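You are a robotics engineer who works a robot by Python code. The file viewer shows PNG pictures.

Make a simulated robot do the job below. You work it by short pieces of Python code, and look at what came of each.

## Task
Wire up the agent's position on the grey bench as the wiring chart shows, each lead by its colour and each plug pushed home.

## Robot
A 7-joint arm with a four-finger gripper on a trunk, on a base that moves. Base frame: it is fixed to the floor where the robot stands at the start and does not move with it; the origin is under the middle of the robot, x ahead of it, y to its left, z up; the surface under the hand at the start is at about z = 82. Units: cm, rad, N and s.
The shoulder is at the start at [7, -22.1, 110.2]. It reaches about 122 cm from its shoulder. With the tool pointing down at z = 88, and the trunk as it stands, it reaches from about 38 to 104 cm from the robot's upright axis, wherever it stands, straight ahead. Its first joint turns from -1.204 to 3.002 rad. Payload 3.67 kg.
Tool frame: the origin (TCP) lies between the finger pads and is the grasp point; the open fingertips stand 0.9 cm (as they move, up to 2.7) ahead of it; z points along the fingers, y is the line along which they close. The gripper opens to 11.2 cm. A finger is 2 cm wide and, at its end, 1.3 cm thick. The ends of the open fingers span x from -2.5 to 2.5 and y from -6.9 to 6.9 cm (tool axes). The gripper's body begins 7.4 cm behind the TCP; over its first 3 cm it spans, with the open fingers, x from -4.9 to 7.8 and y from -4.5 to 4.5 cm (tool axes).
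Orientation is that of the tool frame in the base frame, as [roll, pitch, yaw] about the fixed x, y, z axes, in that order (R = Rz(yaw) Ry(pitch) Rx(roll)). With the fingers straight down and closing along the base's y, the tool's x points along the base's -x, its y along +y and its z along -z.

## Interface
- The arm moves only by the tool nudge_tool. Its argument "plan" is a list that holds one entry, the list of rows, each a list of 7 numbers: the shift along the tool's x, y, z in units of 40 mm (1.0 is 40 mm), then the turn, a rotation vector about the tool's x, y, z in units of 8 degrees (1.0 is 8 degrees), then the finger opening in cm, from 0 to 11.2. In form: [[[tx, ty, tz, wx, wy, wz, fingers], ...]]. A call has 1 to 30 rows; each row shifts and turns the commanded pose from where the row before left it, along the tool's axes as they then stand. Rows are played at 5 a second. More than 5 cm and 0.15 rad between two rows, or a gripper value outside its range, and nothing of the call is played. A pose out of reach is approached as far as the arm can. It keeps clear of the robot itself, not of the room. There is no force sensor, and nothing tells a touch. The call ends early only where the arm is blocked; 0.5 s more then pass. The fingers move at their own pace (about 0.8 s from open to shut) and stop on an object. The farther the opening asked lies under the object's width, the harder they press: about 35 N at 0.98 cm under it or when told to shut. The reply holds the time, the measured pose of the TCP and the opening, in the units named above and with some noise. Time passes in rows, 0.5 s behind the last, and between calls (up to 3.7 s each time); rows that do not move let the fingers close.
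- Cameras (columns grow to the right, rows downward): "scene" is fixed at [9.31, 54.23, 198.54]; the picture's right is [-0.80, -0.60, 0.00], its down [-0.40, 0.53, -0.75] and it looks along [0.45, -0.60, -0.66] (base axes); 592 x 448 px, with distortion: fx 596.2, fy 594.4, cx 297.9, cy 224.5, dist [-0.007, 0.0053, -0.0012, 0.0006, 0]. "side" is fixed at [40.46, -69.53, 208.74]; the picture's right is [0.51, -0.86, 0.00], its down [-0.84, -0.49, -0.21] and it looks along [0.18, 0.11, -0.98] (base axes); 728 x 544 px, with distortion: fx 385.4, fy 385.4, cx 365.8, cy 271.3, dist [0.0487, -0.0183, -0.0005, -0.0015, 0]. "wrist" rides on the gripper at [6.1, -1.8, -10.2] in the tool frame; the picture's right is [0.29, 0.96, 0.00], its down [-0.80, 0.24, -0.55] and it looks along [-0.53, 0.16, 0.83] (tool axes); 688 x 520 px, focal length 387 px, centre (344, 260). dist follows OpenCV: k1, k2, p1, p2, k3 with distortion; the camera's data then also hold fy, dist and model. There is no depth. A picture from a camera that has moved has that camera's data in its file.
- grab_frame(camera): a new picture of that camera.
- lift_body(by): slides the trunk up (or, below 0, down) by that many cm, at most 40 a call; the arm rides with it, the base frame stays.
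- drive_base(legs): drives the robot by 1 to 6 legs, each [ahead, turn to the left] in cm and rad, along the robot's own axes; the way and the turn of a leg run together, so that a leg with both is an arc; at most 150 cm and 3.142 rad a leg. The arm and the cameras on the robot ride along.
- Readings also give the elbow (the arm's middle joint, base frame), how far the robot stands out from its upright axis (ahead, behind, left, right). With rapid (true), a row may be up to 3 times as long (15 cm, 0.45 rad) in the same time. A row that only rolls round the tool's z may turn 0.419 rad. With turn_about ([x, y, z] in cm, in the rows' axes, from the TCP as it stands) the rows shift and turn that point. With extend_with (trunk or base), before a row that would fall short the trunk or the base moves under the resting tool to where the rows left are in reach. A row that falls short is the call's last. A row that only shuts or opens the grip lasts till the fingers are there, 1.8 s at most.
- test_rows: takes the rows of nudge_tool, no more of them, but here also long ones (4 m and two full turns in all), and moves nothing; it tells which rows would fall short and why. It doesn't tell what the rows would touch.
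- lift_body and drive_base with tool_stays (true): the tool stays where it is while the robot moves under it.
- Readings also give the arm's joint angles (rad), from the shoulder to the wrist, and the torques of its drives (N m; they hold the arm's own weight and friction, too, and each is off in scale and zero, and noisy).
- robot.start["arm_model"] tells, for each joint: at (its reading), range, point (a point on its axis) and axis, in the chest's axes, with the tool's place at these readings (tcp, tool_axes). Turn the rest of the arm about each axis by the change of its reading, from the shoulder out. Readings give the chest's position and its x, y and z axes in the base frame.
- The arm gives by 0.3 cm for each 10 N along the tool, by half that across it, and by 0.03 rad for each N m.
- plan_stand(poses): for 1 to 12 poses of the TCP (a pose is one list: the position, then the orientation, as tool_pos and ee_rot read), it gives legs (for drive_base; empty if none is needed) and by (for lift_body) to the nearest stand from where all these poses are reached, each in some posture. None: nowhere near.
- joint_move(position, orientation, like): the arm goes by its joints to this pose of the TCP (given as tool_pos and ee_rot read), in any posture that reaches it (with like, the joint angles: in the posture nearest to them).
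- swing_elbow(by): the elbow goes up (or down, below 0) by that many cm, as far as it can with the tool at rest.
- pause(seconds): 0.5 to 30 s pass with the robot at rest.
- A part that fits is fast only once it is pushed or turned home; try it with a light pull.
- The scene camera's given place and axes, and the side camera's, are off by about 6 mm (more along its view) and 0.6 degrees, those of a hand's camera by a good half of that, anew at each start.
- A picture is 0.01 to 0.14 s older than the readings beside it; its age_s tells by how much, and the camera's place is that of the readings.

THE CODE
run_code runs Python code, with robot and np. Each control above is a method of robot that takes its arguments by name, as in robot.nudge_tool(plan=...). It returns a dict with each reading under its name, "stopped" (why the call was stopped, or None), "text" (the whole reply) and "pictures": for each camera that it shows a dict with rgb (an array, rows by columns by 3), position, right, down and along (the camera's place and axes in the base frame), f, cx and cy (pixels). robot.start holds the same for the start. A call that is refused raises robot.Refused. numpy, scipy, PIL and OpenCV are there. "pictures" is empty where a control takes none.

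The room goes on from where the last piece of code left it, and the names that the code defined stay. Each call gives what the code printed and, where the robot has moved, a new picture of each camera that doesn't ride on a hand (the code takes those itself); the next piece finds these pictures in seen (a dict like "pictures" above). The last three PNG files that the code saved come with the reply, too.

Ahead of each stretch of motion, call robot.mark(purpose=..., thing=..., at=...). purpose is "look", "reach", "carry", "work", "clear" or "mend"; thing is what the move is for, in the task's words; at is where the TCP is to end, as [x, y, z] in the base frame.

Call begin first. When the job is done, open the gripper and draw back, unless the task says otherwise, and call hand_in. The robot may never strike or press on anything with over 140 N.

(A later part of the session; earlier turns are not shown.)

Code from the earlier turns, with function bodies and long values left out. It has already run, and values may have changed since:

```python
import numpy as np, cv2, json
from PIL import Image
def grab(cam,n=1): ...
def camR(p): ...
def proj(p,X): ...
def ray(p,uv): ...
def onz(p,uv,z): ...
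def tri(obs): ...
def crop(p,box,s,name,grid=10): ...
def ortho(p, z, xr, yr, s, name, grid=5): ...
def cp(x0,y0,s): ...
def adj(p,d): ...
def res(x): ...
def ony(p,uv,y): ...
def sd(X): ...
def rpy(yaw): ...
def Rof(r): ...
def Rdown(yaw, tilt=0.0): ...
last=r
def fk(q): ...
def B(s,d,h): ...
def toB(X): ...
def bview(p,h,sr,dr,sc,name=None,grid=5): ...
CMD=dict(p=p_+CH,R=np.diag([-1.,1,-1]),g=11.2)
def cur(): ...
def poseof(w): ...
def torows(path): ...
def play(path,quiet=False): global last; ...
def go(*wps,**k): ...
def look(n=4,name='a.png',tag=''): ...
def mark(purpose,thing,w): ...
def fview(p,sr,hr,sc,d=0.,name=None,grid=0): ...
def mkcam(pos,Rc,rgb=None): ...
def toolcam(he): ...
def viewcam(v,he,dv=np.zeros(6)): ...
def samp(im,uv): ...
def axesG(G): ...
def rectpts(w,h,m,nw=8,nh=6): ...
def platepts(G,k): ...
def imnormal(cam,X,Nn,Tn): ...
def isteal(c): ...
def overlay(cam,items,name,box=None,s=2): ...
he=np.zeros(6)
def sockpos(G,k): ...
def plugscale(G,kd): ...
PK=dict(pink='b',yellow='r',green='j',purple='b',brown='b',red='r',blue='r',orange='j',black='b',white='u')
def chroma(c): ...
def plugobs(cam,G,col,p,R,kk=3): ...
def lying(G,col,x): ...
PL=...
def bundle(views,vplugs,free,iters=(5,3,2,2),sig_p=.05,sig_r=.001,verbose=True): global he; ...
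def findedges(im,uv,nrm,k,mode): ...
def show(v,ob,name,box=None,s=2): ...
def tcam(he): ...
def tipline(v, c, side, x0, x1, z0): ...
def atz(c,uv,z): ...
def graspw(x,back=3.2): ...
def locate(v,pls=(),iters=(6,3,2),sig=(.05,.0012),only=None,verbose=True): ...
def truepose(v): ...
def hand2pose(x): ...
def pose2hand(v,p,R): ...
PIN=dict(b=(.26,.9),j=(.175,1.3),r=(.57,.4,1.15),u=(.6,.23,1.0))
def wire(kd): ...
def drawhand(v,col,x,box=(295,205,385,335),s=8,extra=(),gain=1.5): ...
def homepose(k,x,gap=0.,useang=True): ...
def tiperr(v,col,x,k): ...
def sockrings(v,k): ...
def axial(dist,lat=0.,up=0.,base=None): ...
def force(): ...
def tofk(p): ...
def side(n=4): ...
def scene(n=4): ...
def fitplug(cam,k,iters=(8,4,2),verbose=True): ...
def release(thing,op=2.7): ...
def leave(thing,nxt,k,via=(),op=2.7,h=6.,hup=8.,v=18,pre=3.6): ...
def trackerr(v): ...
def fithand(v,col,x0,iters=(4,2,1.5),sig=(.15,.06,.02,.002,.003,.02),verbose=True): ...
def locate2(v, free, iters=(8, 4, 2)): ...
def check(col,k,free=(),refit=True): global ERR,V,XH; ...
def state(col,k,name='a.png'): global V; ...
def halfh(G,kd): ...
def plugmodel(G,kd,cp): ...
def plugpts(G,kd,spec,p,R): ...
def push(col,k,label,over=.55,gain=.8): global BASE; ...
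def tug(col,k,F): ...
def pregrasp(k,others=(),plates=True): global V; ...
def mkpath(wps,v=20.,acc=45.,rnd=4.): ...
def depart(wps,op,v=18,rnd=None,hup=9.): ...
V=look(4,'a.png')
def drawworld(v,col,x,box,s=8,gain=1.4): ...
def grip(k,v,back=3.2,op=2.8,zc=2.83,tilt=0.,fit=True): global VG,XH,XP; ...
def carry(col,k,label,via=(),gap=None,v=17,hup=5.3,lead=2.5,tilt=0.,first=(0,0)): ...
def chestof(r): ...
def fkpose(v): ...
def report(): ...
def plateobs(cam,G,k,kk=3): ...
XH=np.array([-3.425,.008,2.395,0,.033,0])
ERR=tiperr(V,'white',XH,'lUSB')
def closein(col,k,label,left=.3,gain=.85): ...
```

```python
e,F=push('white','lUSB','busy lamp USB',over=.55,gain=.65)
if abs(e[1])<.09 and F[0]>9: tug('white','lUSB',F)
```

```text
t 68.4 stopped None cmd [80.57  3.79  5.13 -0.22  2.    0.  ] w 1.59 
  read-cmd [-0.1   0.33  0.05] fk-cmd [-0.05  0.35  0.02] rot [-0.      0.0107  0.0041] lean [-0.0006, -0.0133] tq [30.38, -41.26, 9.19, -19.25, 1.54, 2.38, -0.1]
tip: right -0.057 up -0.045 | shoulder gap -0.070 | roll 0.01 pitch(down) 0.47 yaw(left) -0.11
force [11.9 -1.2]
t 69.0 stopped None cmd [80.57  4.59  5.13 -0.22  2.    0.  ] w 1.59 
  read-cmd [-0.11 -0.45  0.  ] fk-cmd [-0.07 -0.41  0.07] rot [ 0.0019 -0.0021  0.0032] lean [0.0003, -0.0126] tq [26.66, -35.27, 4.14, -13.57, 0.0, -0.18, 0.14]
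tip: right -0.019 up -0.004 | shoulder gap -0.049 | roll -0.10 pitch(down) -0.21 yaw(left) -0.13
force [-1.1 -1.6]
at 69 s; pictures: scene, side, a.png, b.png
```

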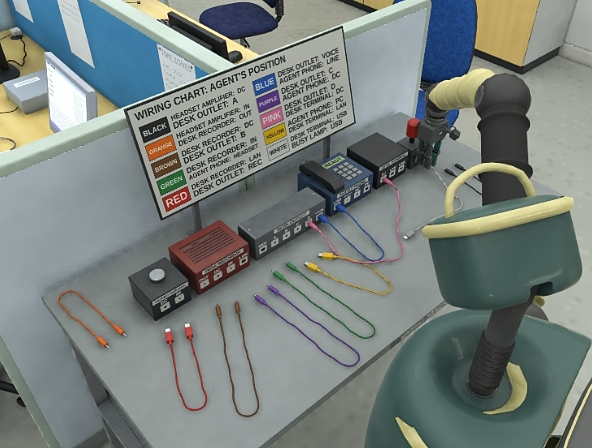

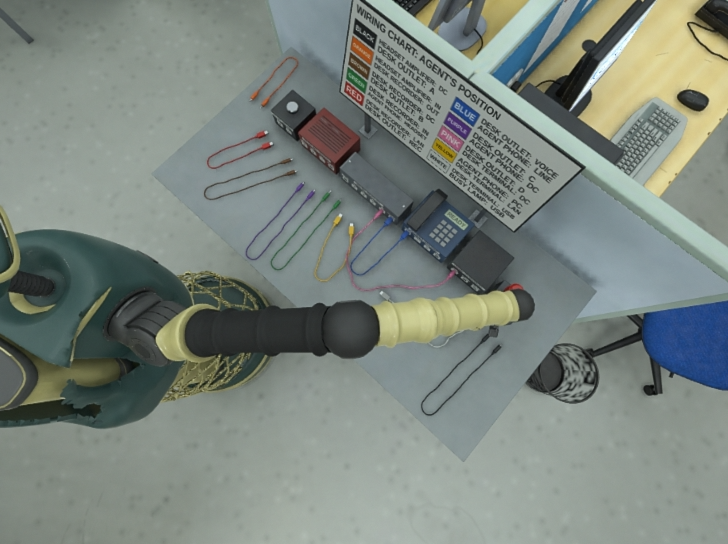

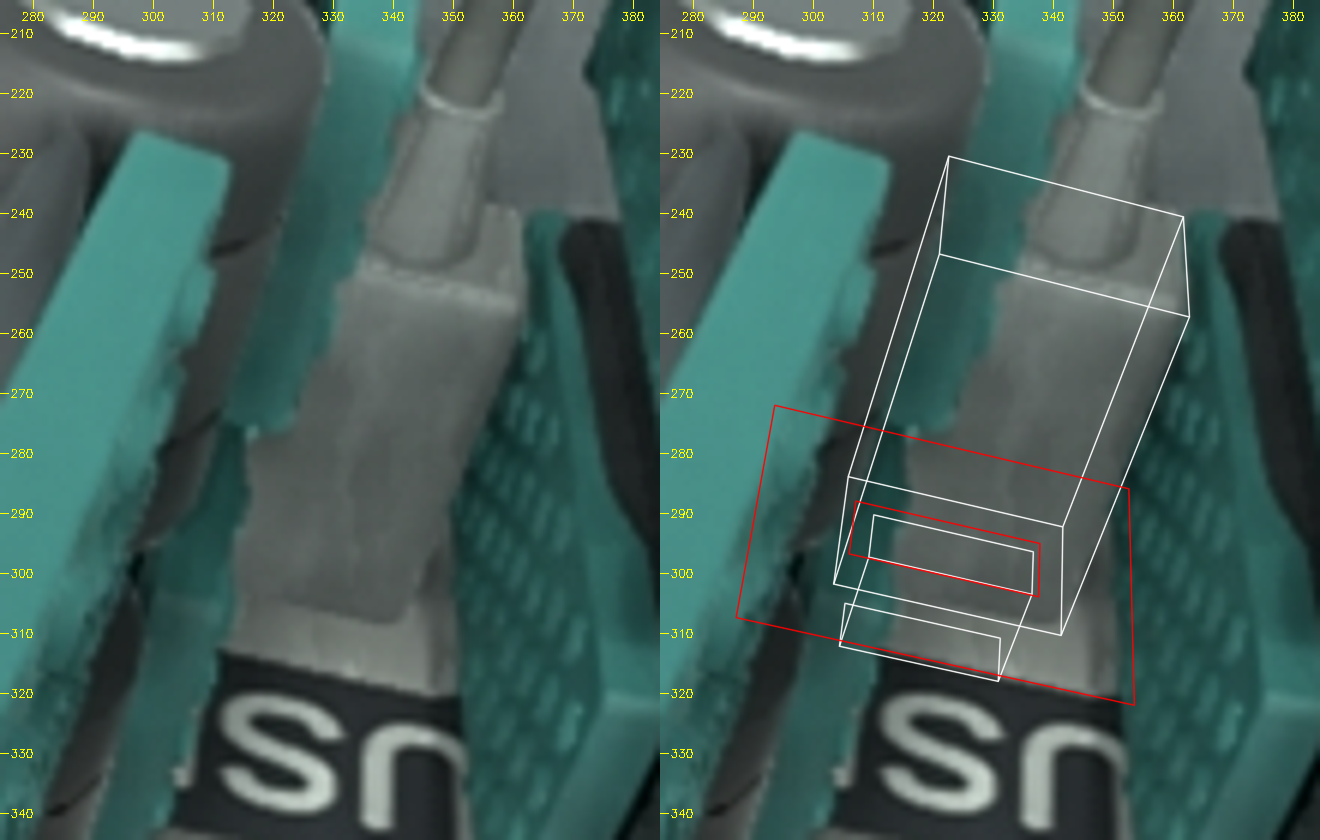

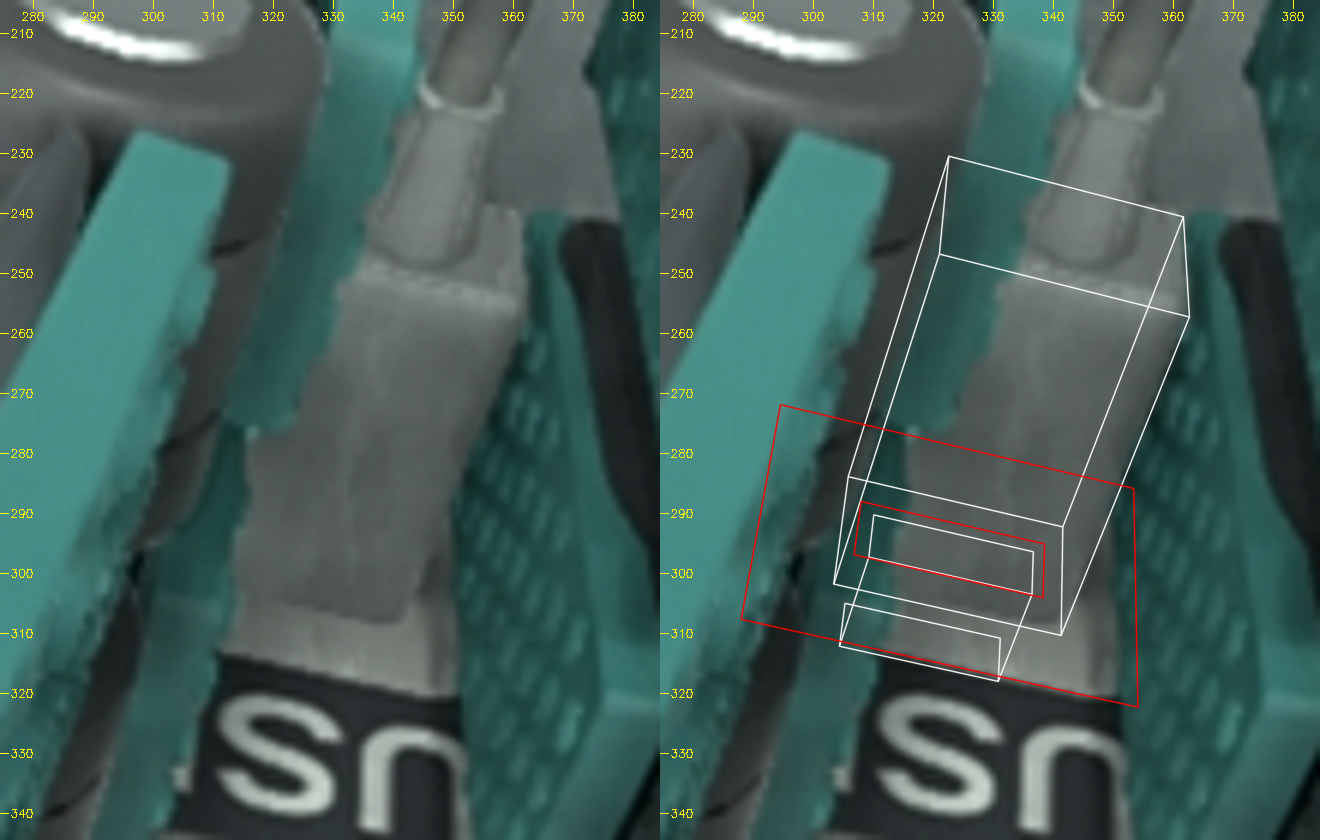

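```python
play([axial(-.15)]); state('white','lUSB','b.png')
DS=side(8); bview(DS,.7,(40,72),(10,38),36,'a.png',1);
```

```text
t 69.4 stopped None cmd [80.57  4.74  5.13 -0.22  2.    0.  ] w 1.59 
  read-cmd [-0.14 -0.74 -0.1 ] fk-cmd [-0.1  -0.43  0.17] rot [ 0.0005 -0.0104  0.0027] lean [0.0006, -0.0152] tq [25.41, -31.81, 1.77, -10.95, -1.13, -1.29, 0.08]
tip: right 0.016 up 0.034 | shoulder gap -0.012 | roll -0.05 pitch(down) -0.71 yaw(left) -0.13
force [-8.3  0.2]
at 69 s; pictures: scene, side, b.png, a.png
```

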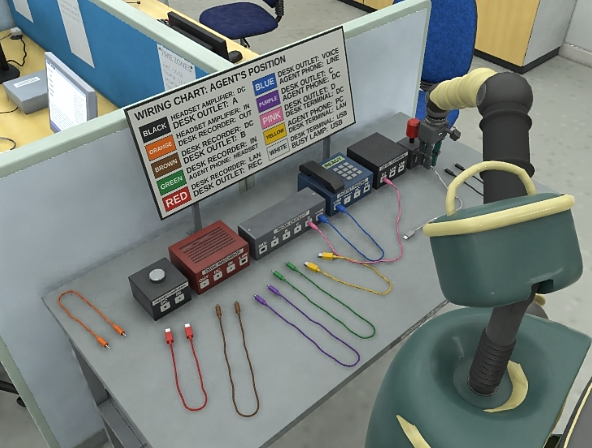

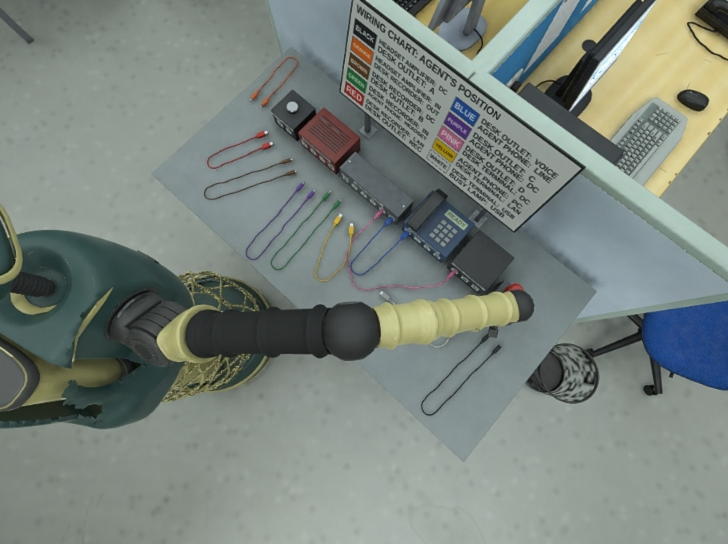

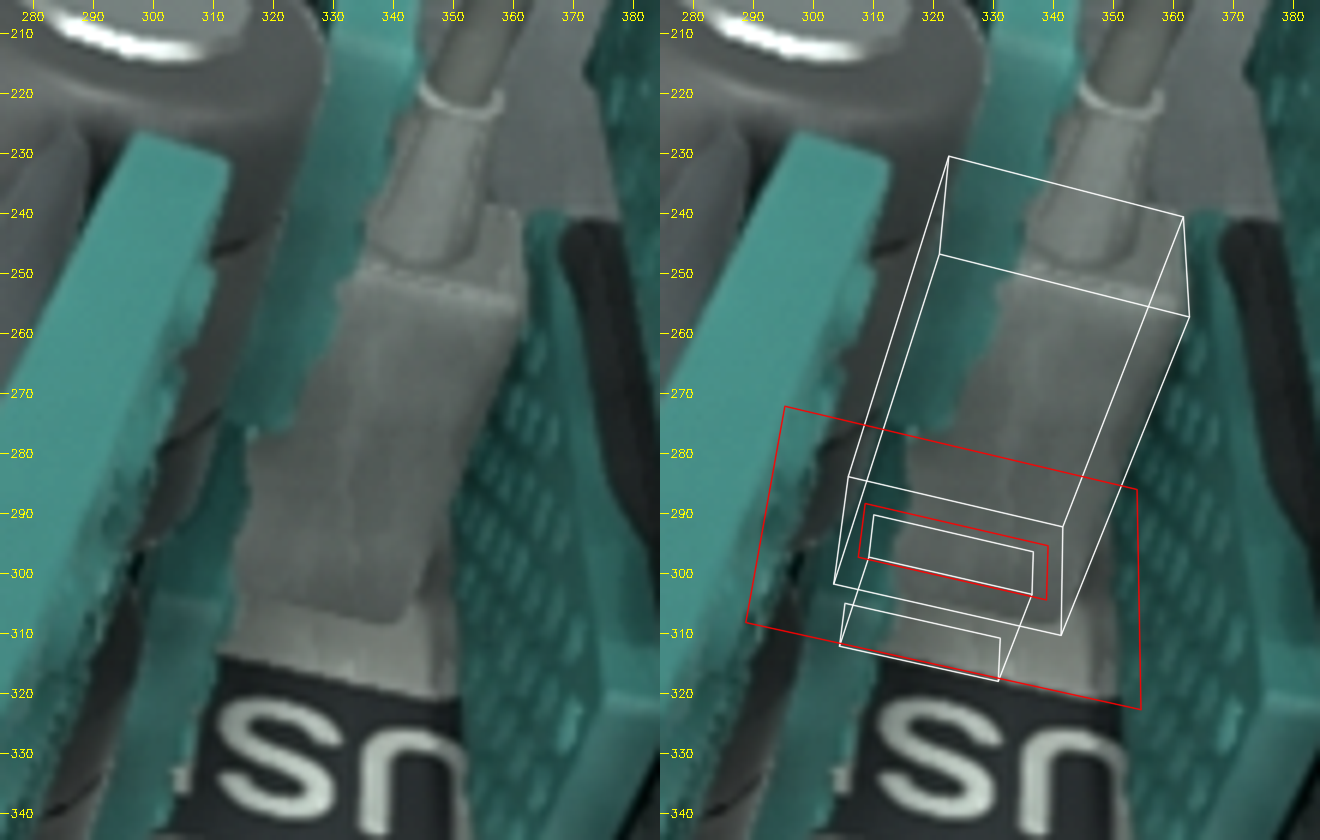

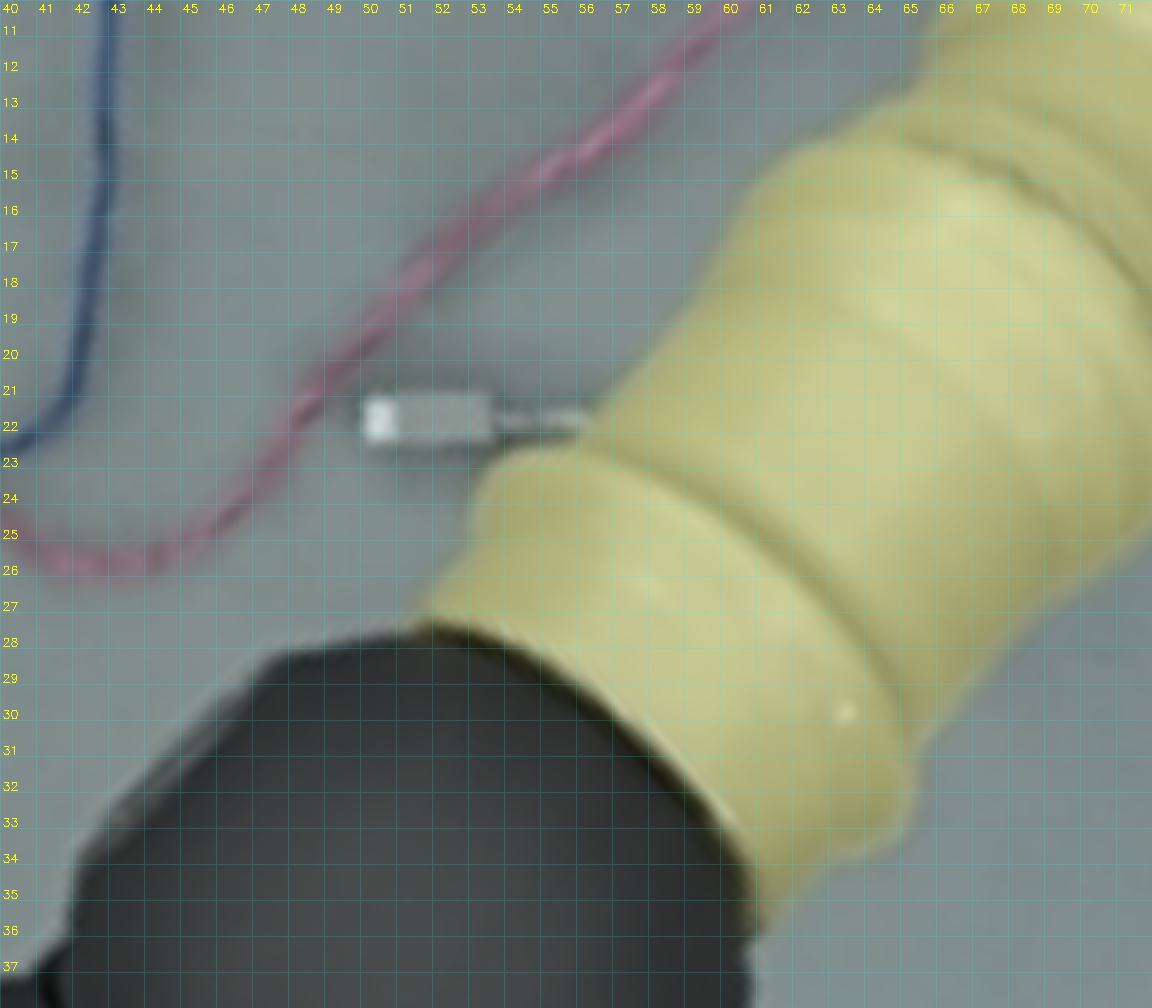

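```python
def depart(wps,op,v=18,rnd=None,hup=9.,ease=.25,backoff=.6):
    w=axial(ease); w[5]=op; up=w.copy(); up[2]=hup; up[1]+=backoff
    old=dict(CMD); CMD['p'],CMD['R']=poseof(w); CMD['g']=op
    path=mkpath([up,*wps],v=v,rnd=rnd or [1.5]+[6]*len(wps)); CMD.update(old)
    return np.vstack([w,w,path])
def playlong(path):
    while len(path)>30:
        n=min(30,len(path)-8); play(path[:n],quiet=True); path=path[n:]
    return play(path)
def goto_plug(done,k,via=(),op=2.8,test=False,back=3.2,**kw):
    g=graspw(PL[k],back); tgt=[g[0],g[1],6,PL[k][2],0,3.6]
    path=depart([*via,tgt],op,**kw)
    if test:
        t=robot.test_rows(plan=[torows(path[np.unique(np.r_[np.linspace(0,len(path)-1,25).astype(int)])])])['text']; print(t); assert 'every row' in t
    mark('clear',done,path[4]); play(path[:2],quiet=True) if False else None
    mark('reach',k[:-1]+' lead plug',tgt); playlong(path)
PL['white1']=[51.0,21.65,91]
goto_plug('white lead plug in the lamp','white1',via=[[66,17,10,50,0,3.6]],op=3.8,test=True,ease=.3,backoff=2.)
pregrasp('white1',plates=False)
Image.fromarray(drawworld(V,'white',PL['white1'],(295,175,375,280),8)).save('b.png')
```

```text
every row is in reach
t 74.2 stopped None cmd [54.2  21.59  6.   91.   -0.    3.6 ] w 3.63 
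  read-cmd [ 0.02 -0.25 -0.06] fk-cmd [-0.03 -0.22  0.12] rot [0.0012 0.0066 0.0038] lean [0.0001, -0.0008] tq [19.99, -31.55, 5.64, -9.48, -0.18, 0.05, -0.01]
white1 [50.94 21.76 93.93] was [51.   21.65 91.  ] n 37 rms px 0.56
at 74 s; pictures: scene, side, a.png, b.png
```

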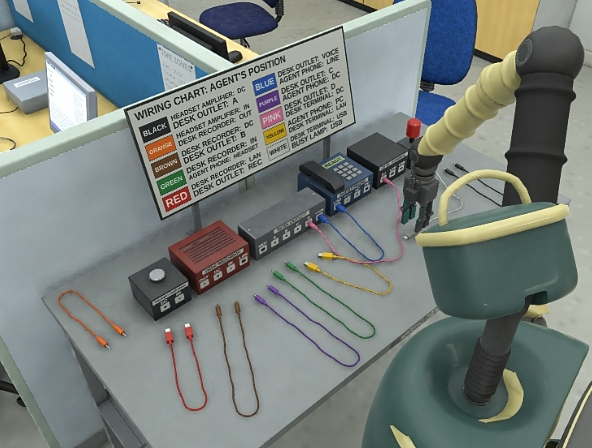

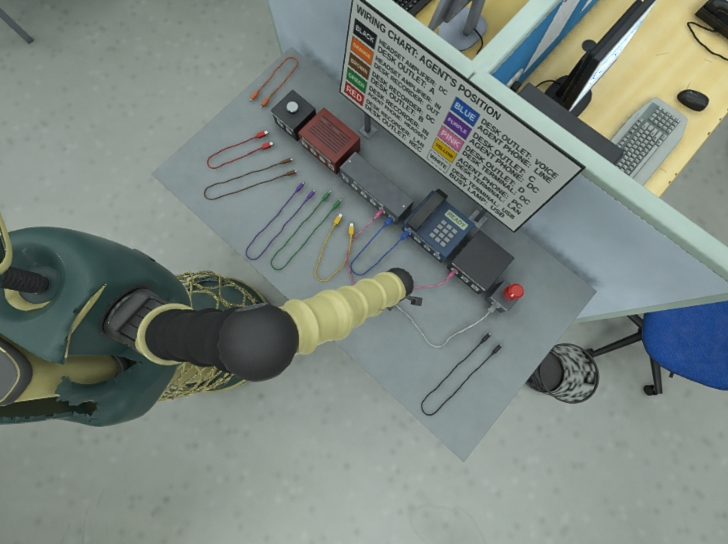

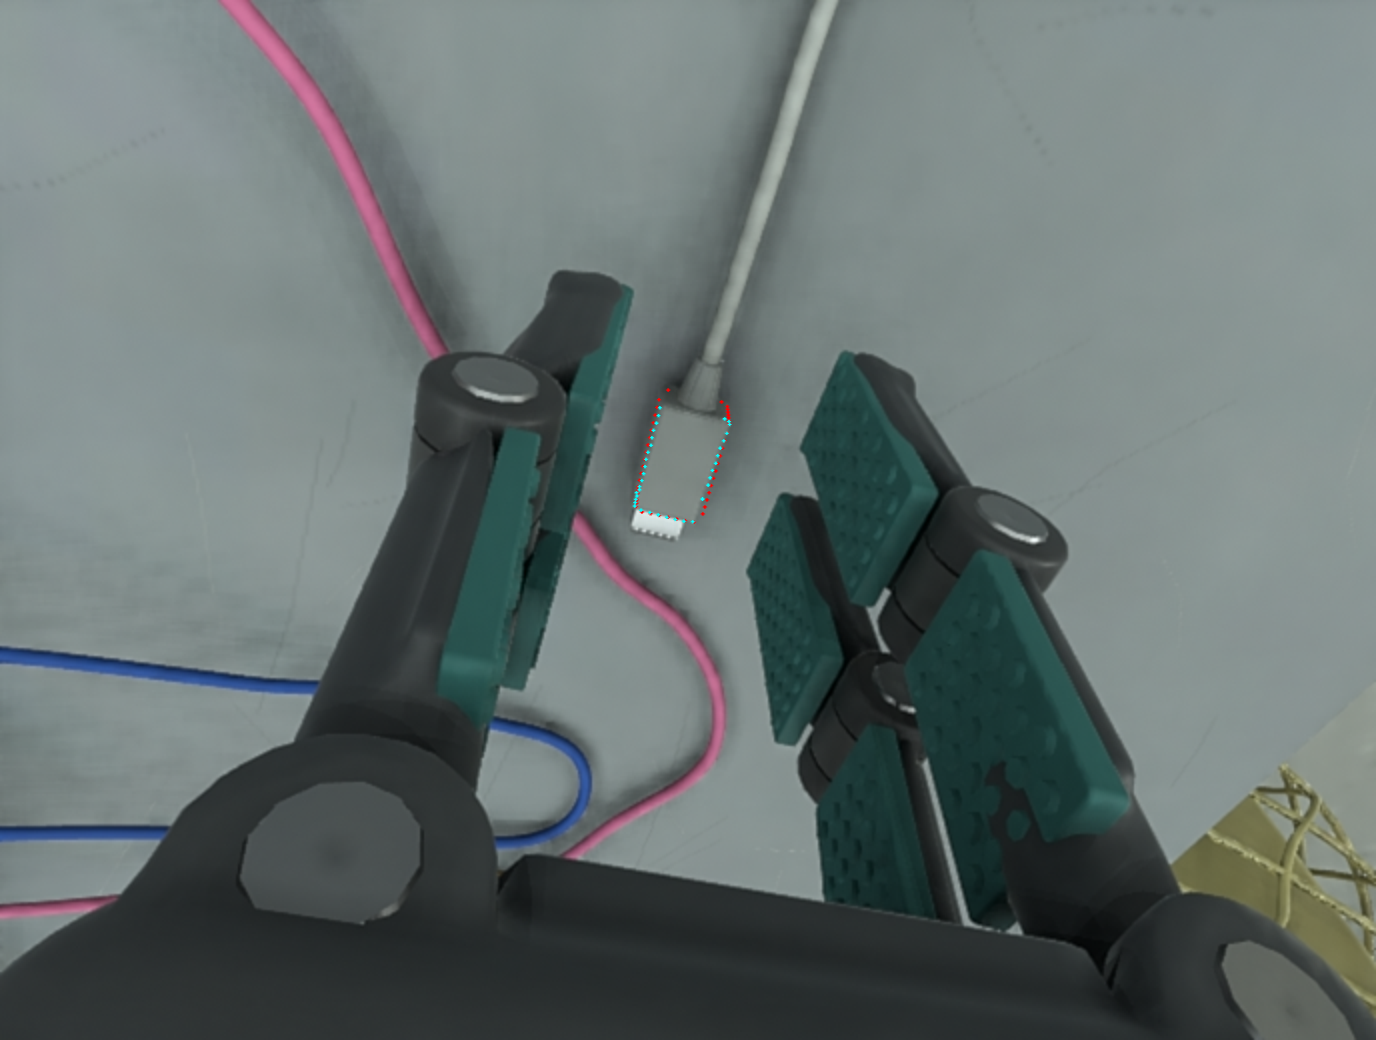

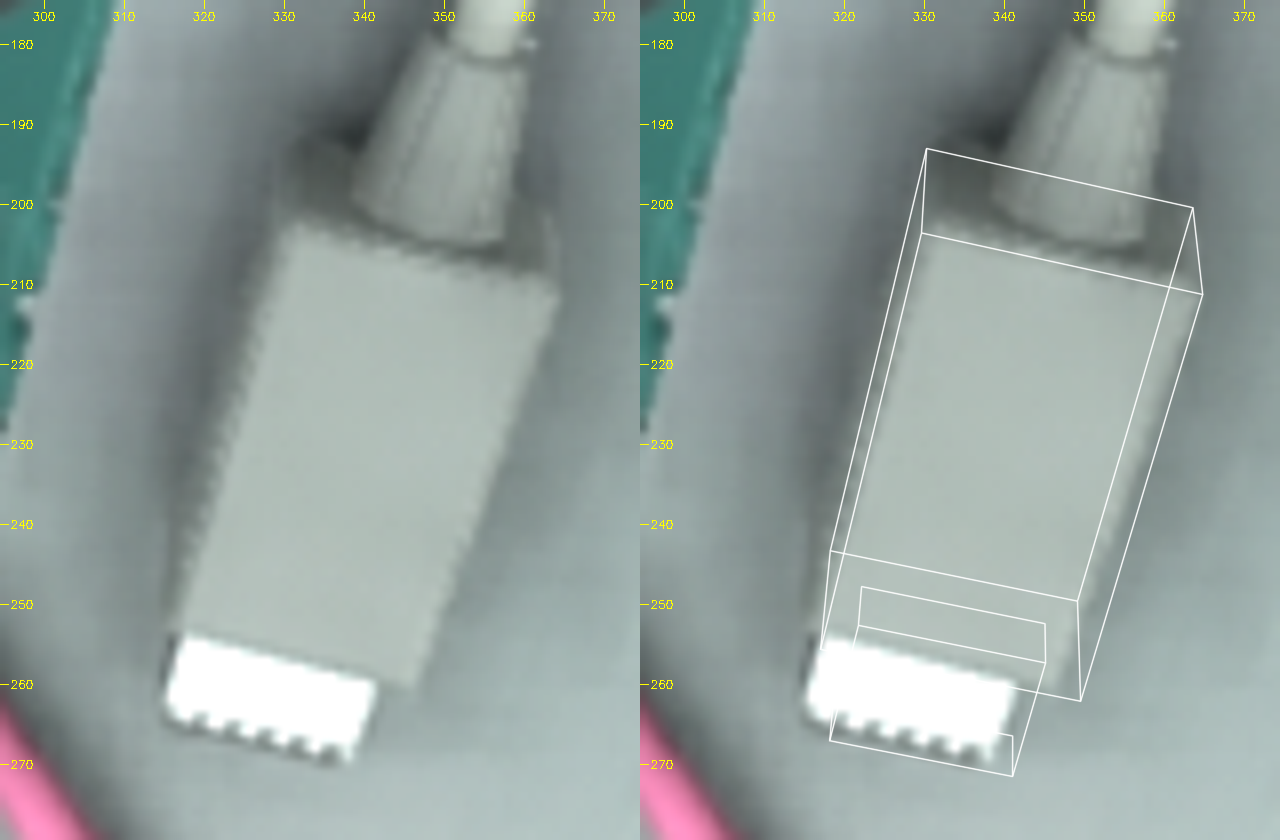

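```python
PL['white1']=[50.98,21.66,91.3]
grip('white1',V,back=3.2,op=2.8,zc=2.83,fit=False)
assert 1.45<last['gripper_width']<1.8
carry('white','tUSB','desk terminal USB',via=[[69,15,11,15]],hup=10,first=(2,0))
check('white','tUSB')
```

```text
t 76.3 stopped None cmd [54.2  21.7   2.55 91.3  -0.    0.  ] w 1.64 
  read-cmd [-0.05 -0.13 -0.08] fk-cmd [-0.15 -0.07  0.05] rot [-0.0022  0.0028  0.0021] lean [0.0002, -0.0007] tq [20.61, -32.38, 6.13, -8.33, -0.26, 0.17, 0.03]
as it lay [-3.077e+00 -4.100e-02  2.205e+00 -2.000e-03 -3.000e-03  2.000e-03] tcp over bench by joints 2.745 by command 2.780
t 80.5 stopped None cmd [72.12  5.66  5.08 -0.22 -0.    0.  ] w 1.64 
  read-cmd [-0.06  0.06  0.01] fk-cmd [-0.07  0.07  0.2 ] rot [ 0.0057 -0.0019 -0.0025] lean [0.0002, -0.0011] tq [32.68, -27.64, -3.23, -13.61, -0.22, 0.14, 0.04]
locate dv(s,d,h) [-0.005  0.08  -0.113] [ 0.001   0.     -0.0005] rms px 0.22 [('pDC', 11), ('pPC', 40), ('tUSB', 16), ('lUSB', 20)]
held plug not seen 4
tip: right -0.094 up 0.042 | shoulder gap 1.861 | roll -0.27 pitch(down) -0.26 yaw(left) -0.31
force [-0.8 -0. ]
at 81 s; pictures: scene, side, a.png, b.png
```

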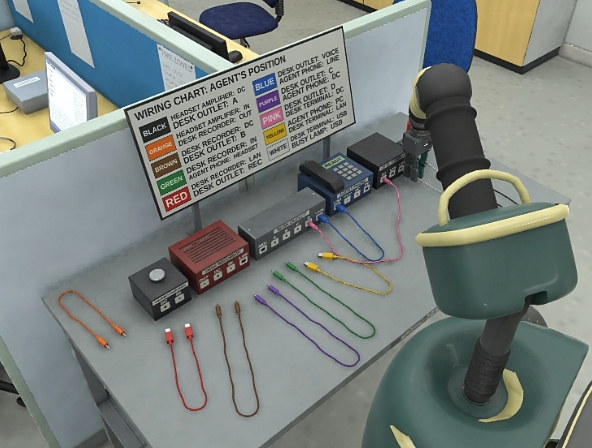

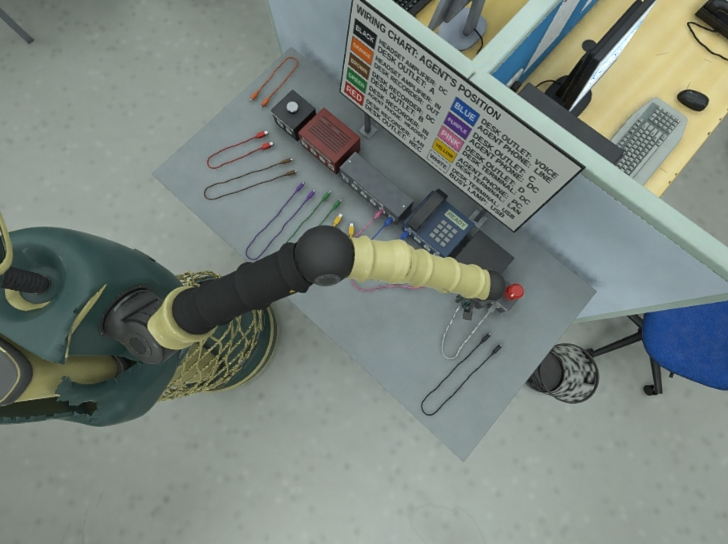

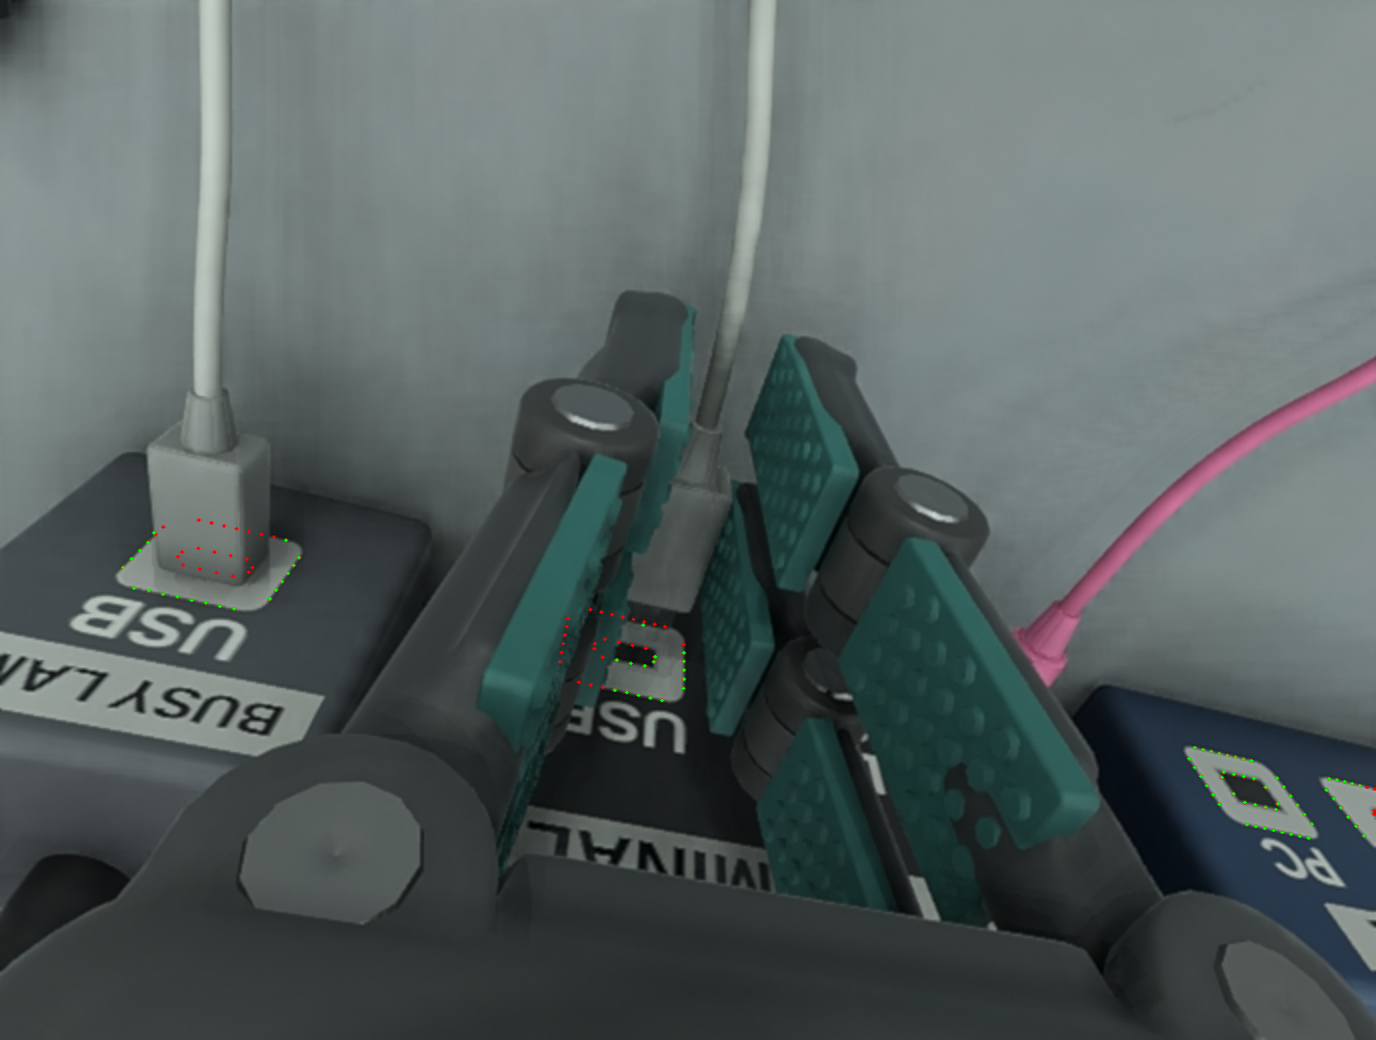

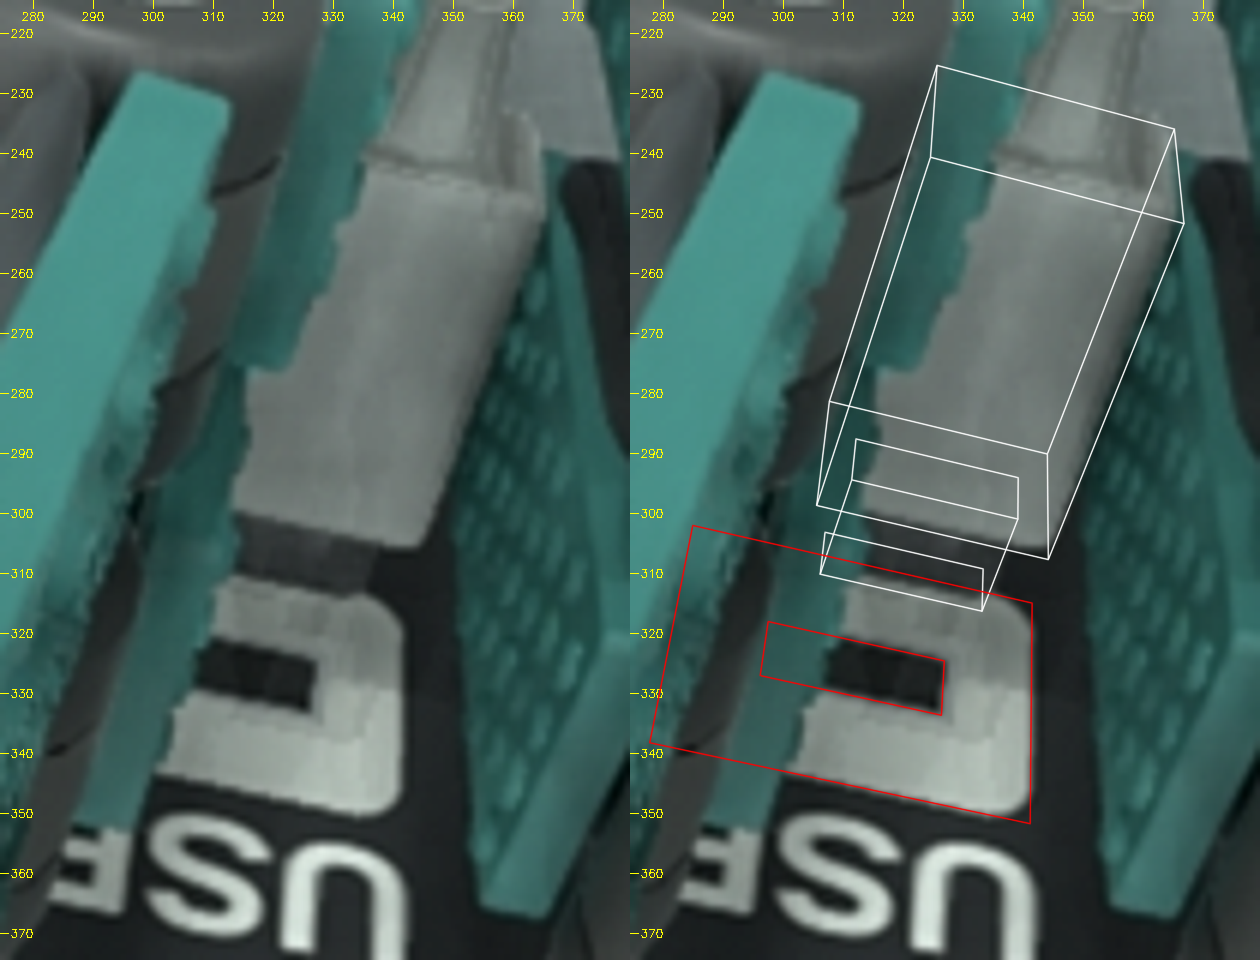

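```python
XH[0]=-3.06; ERR=tiperr(V,'white',XH,'tUSB')
e,F=push('white','tUSB','desk terminal USB',over=.55,gain=.8)
if abs(e[1])<.09 and F[0]>9: tug('white','tUSB',F)
```

```text
tip: right -0.093 up 0.042 | shoulder gap 1.917 | roll -0.27 pitch(down) -0.26 yaw(left) -0.31
t 82.2 stopped None cmd [72.21  3.19  5.05 -0.22 -0.    0.  ] w 1.62 
  read-cmd [0.05 0.47 0.07] fk-cmd [-0.02  0.41  0.1 ] rot [-0.0026  0.0113 -0.0035] lean [-0.0009, 0.0001] tq [36.65, -31.68, 1.16, -21.56, 2.2, 4.41, 0.06]
tip: right 0.017 up -0.021 | shoulder gap 0.003 | roll 0.05 pitch(down) 0.50 yaw(left) -0.24
force [19.4  5.8]
t 82.9 stopped None cmd [72.2   4.2   5.05 -0.22 -0.    0.  ] w 1.62 
  read-cmd [-0.04 -0.52 -0.07] fk-cmd [-0.02 -0.2   0.2 ] rot [ 0.0024 -0.0064  0.0025] lean [0.0005, -0.0013] tq [32.91, -22.69, -3.43, -10.3, -0.42, -1.03, -0.2]
tip: right -0.014 up 0.025 | shoulder gap 0.037 | roll -0.24 pitch(down) -0.52 yaw(left) -0.54
force [-4.4 -3.2]
at 83 s; pictures: scene, side, a.png, b.png
```

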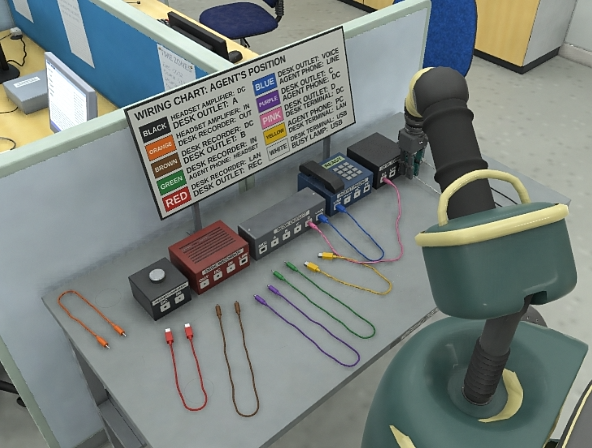

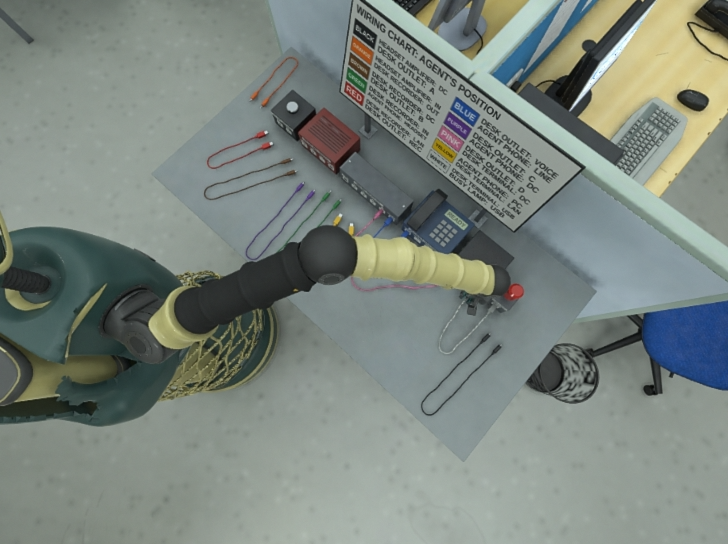

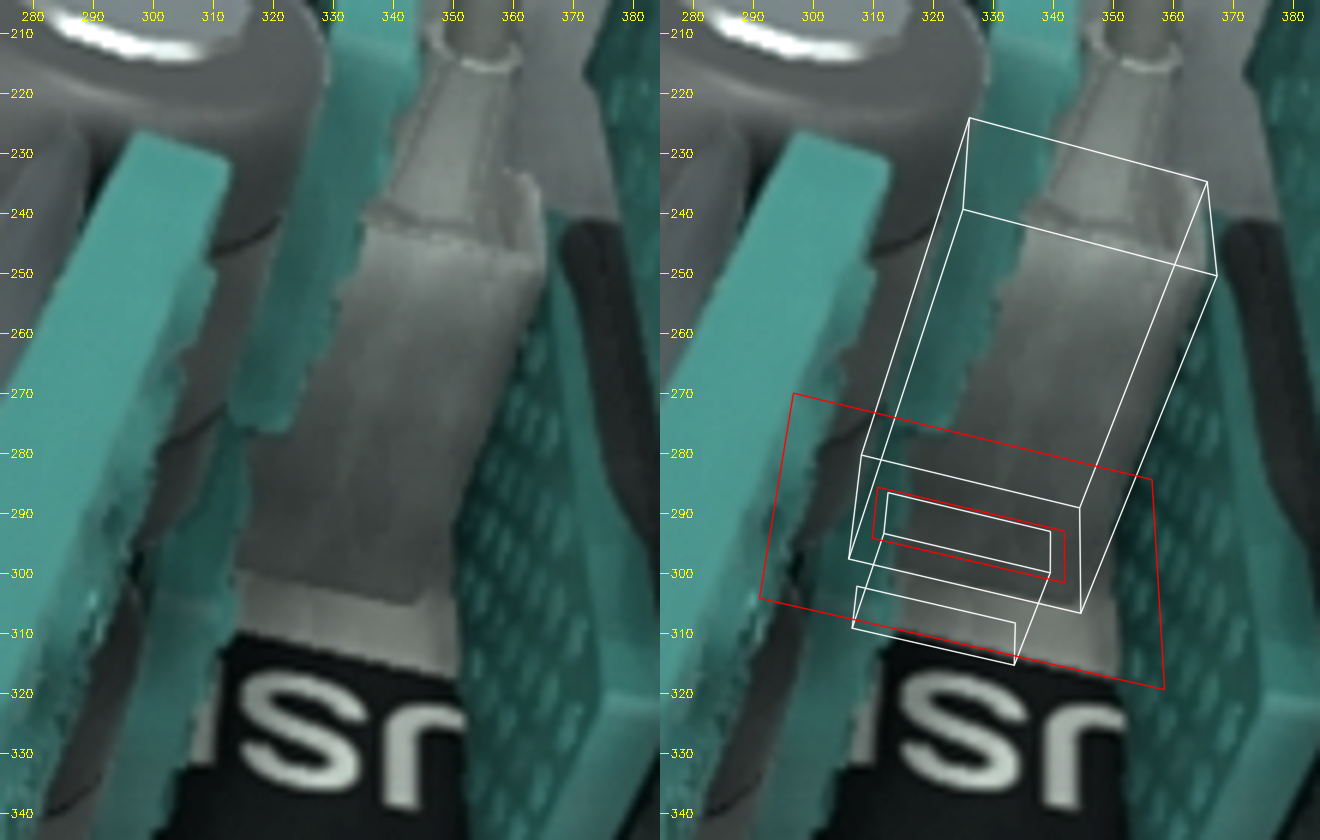

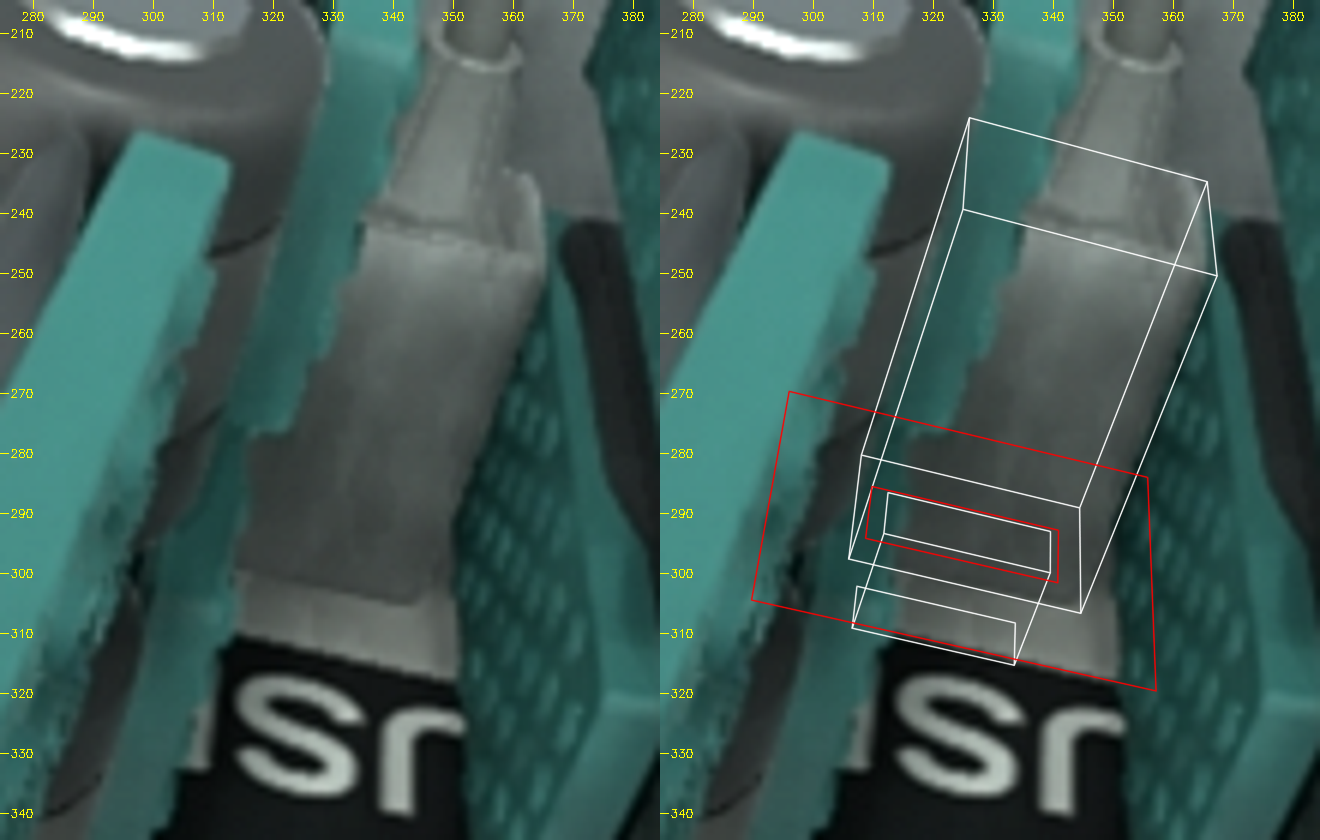

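```python
goto_plug('white lead plug in terminal USB','yellow1',via=[[64,11,10,2,0,3.3],[28,14,9.5,8,0,3.6]],op=2.9,v=22)
PL['yellow2']=[27.6,11.6,40]
pregrasp('yellow1',others=['green2'])
c=viewcam(V,he,V['dv']); bview(c,.55,(14,36),(4,22),50,'b.png',1);
```

```text
t 87.0 stopped None cmd [23.02 14.56  6.    8.92 -0.    3.6 ] w 3.55 
  read-cmd [-0.3   0.02 -0.05] fk-cmd [-0.19  0.17 -0.04] rot [ 0.0013 -0.0009  0.0057] lean [0.0001, -0.0004] tq [33.81, -5.77, -4.02, -8.02, -0.12, 0.03, -0.08]
locate dv(s,d,h) [-0.052 -0.015  0.006] [-0.001   0.0003  0.0009] rms px 0.23 [('oREC', 9), ('oA', 14), ('oD', 22)]
yellow1 [22.48 11.42 11.3 ] was [22.53 11.4   8.92] n 47 rms px 0.16
green2 [18.56  7.27  4.25] was [18.56  7.26  3.69] n 36 rms px 0.19
at 87 s; pictures: scene, side, a.png, b.png
```

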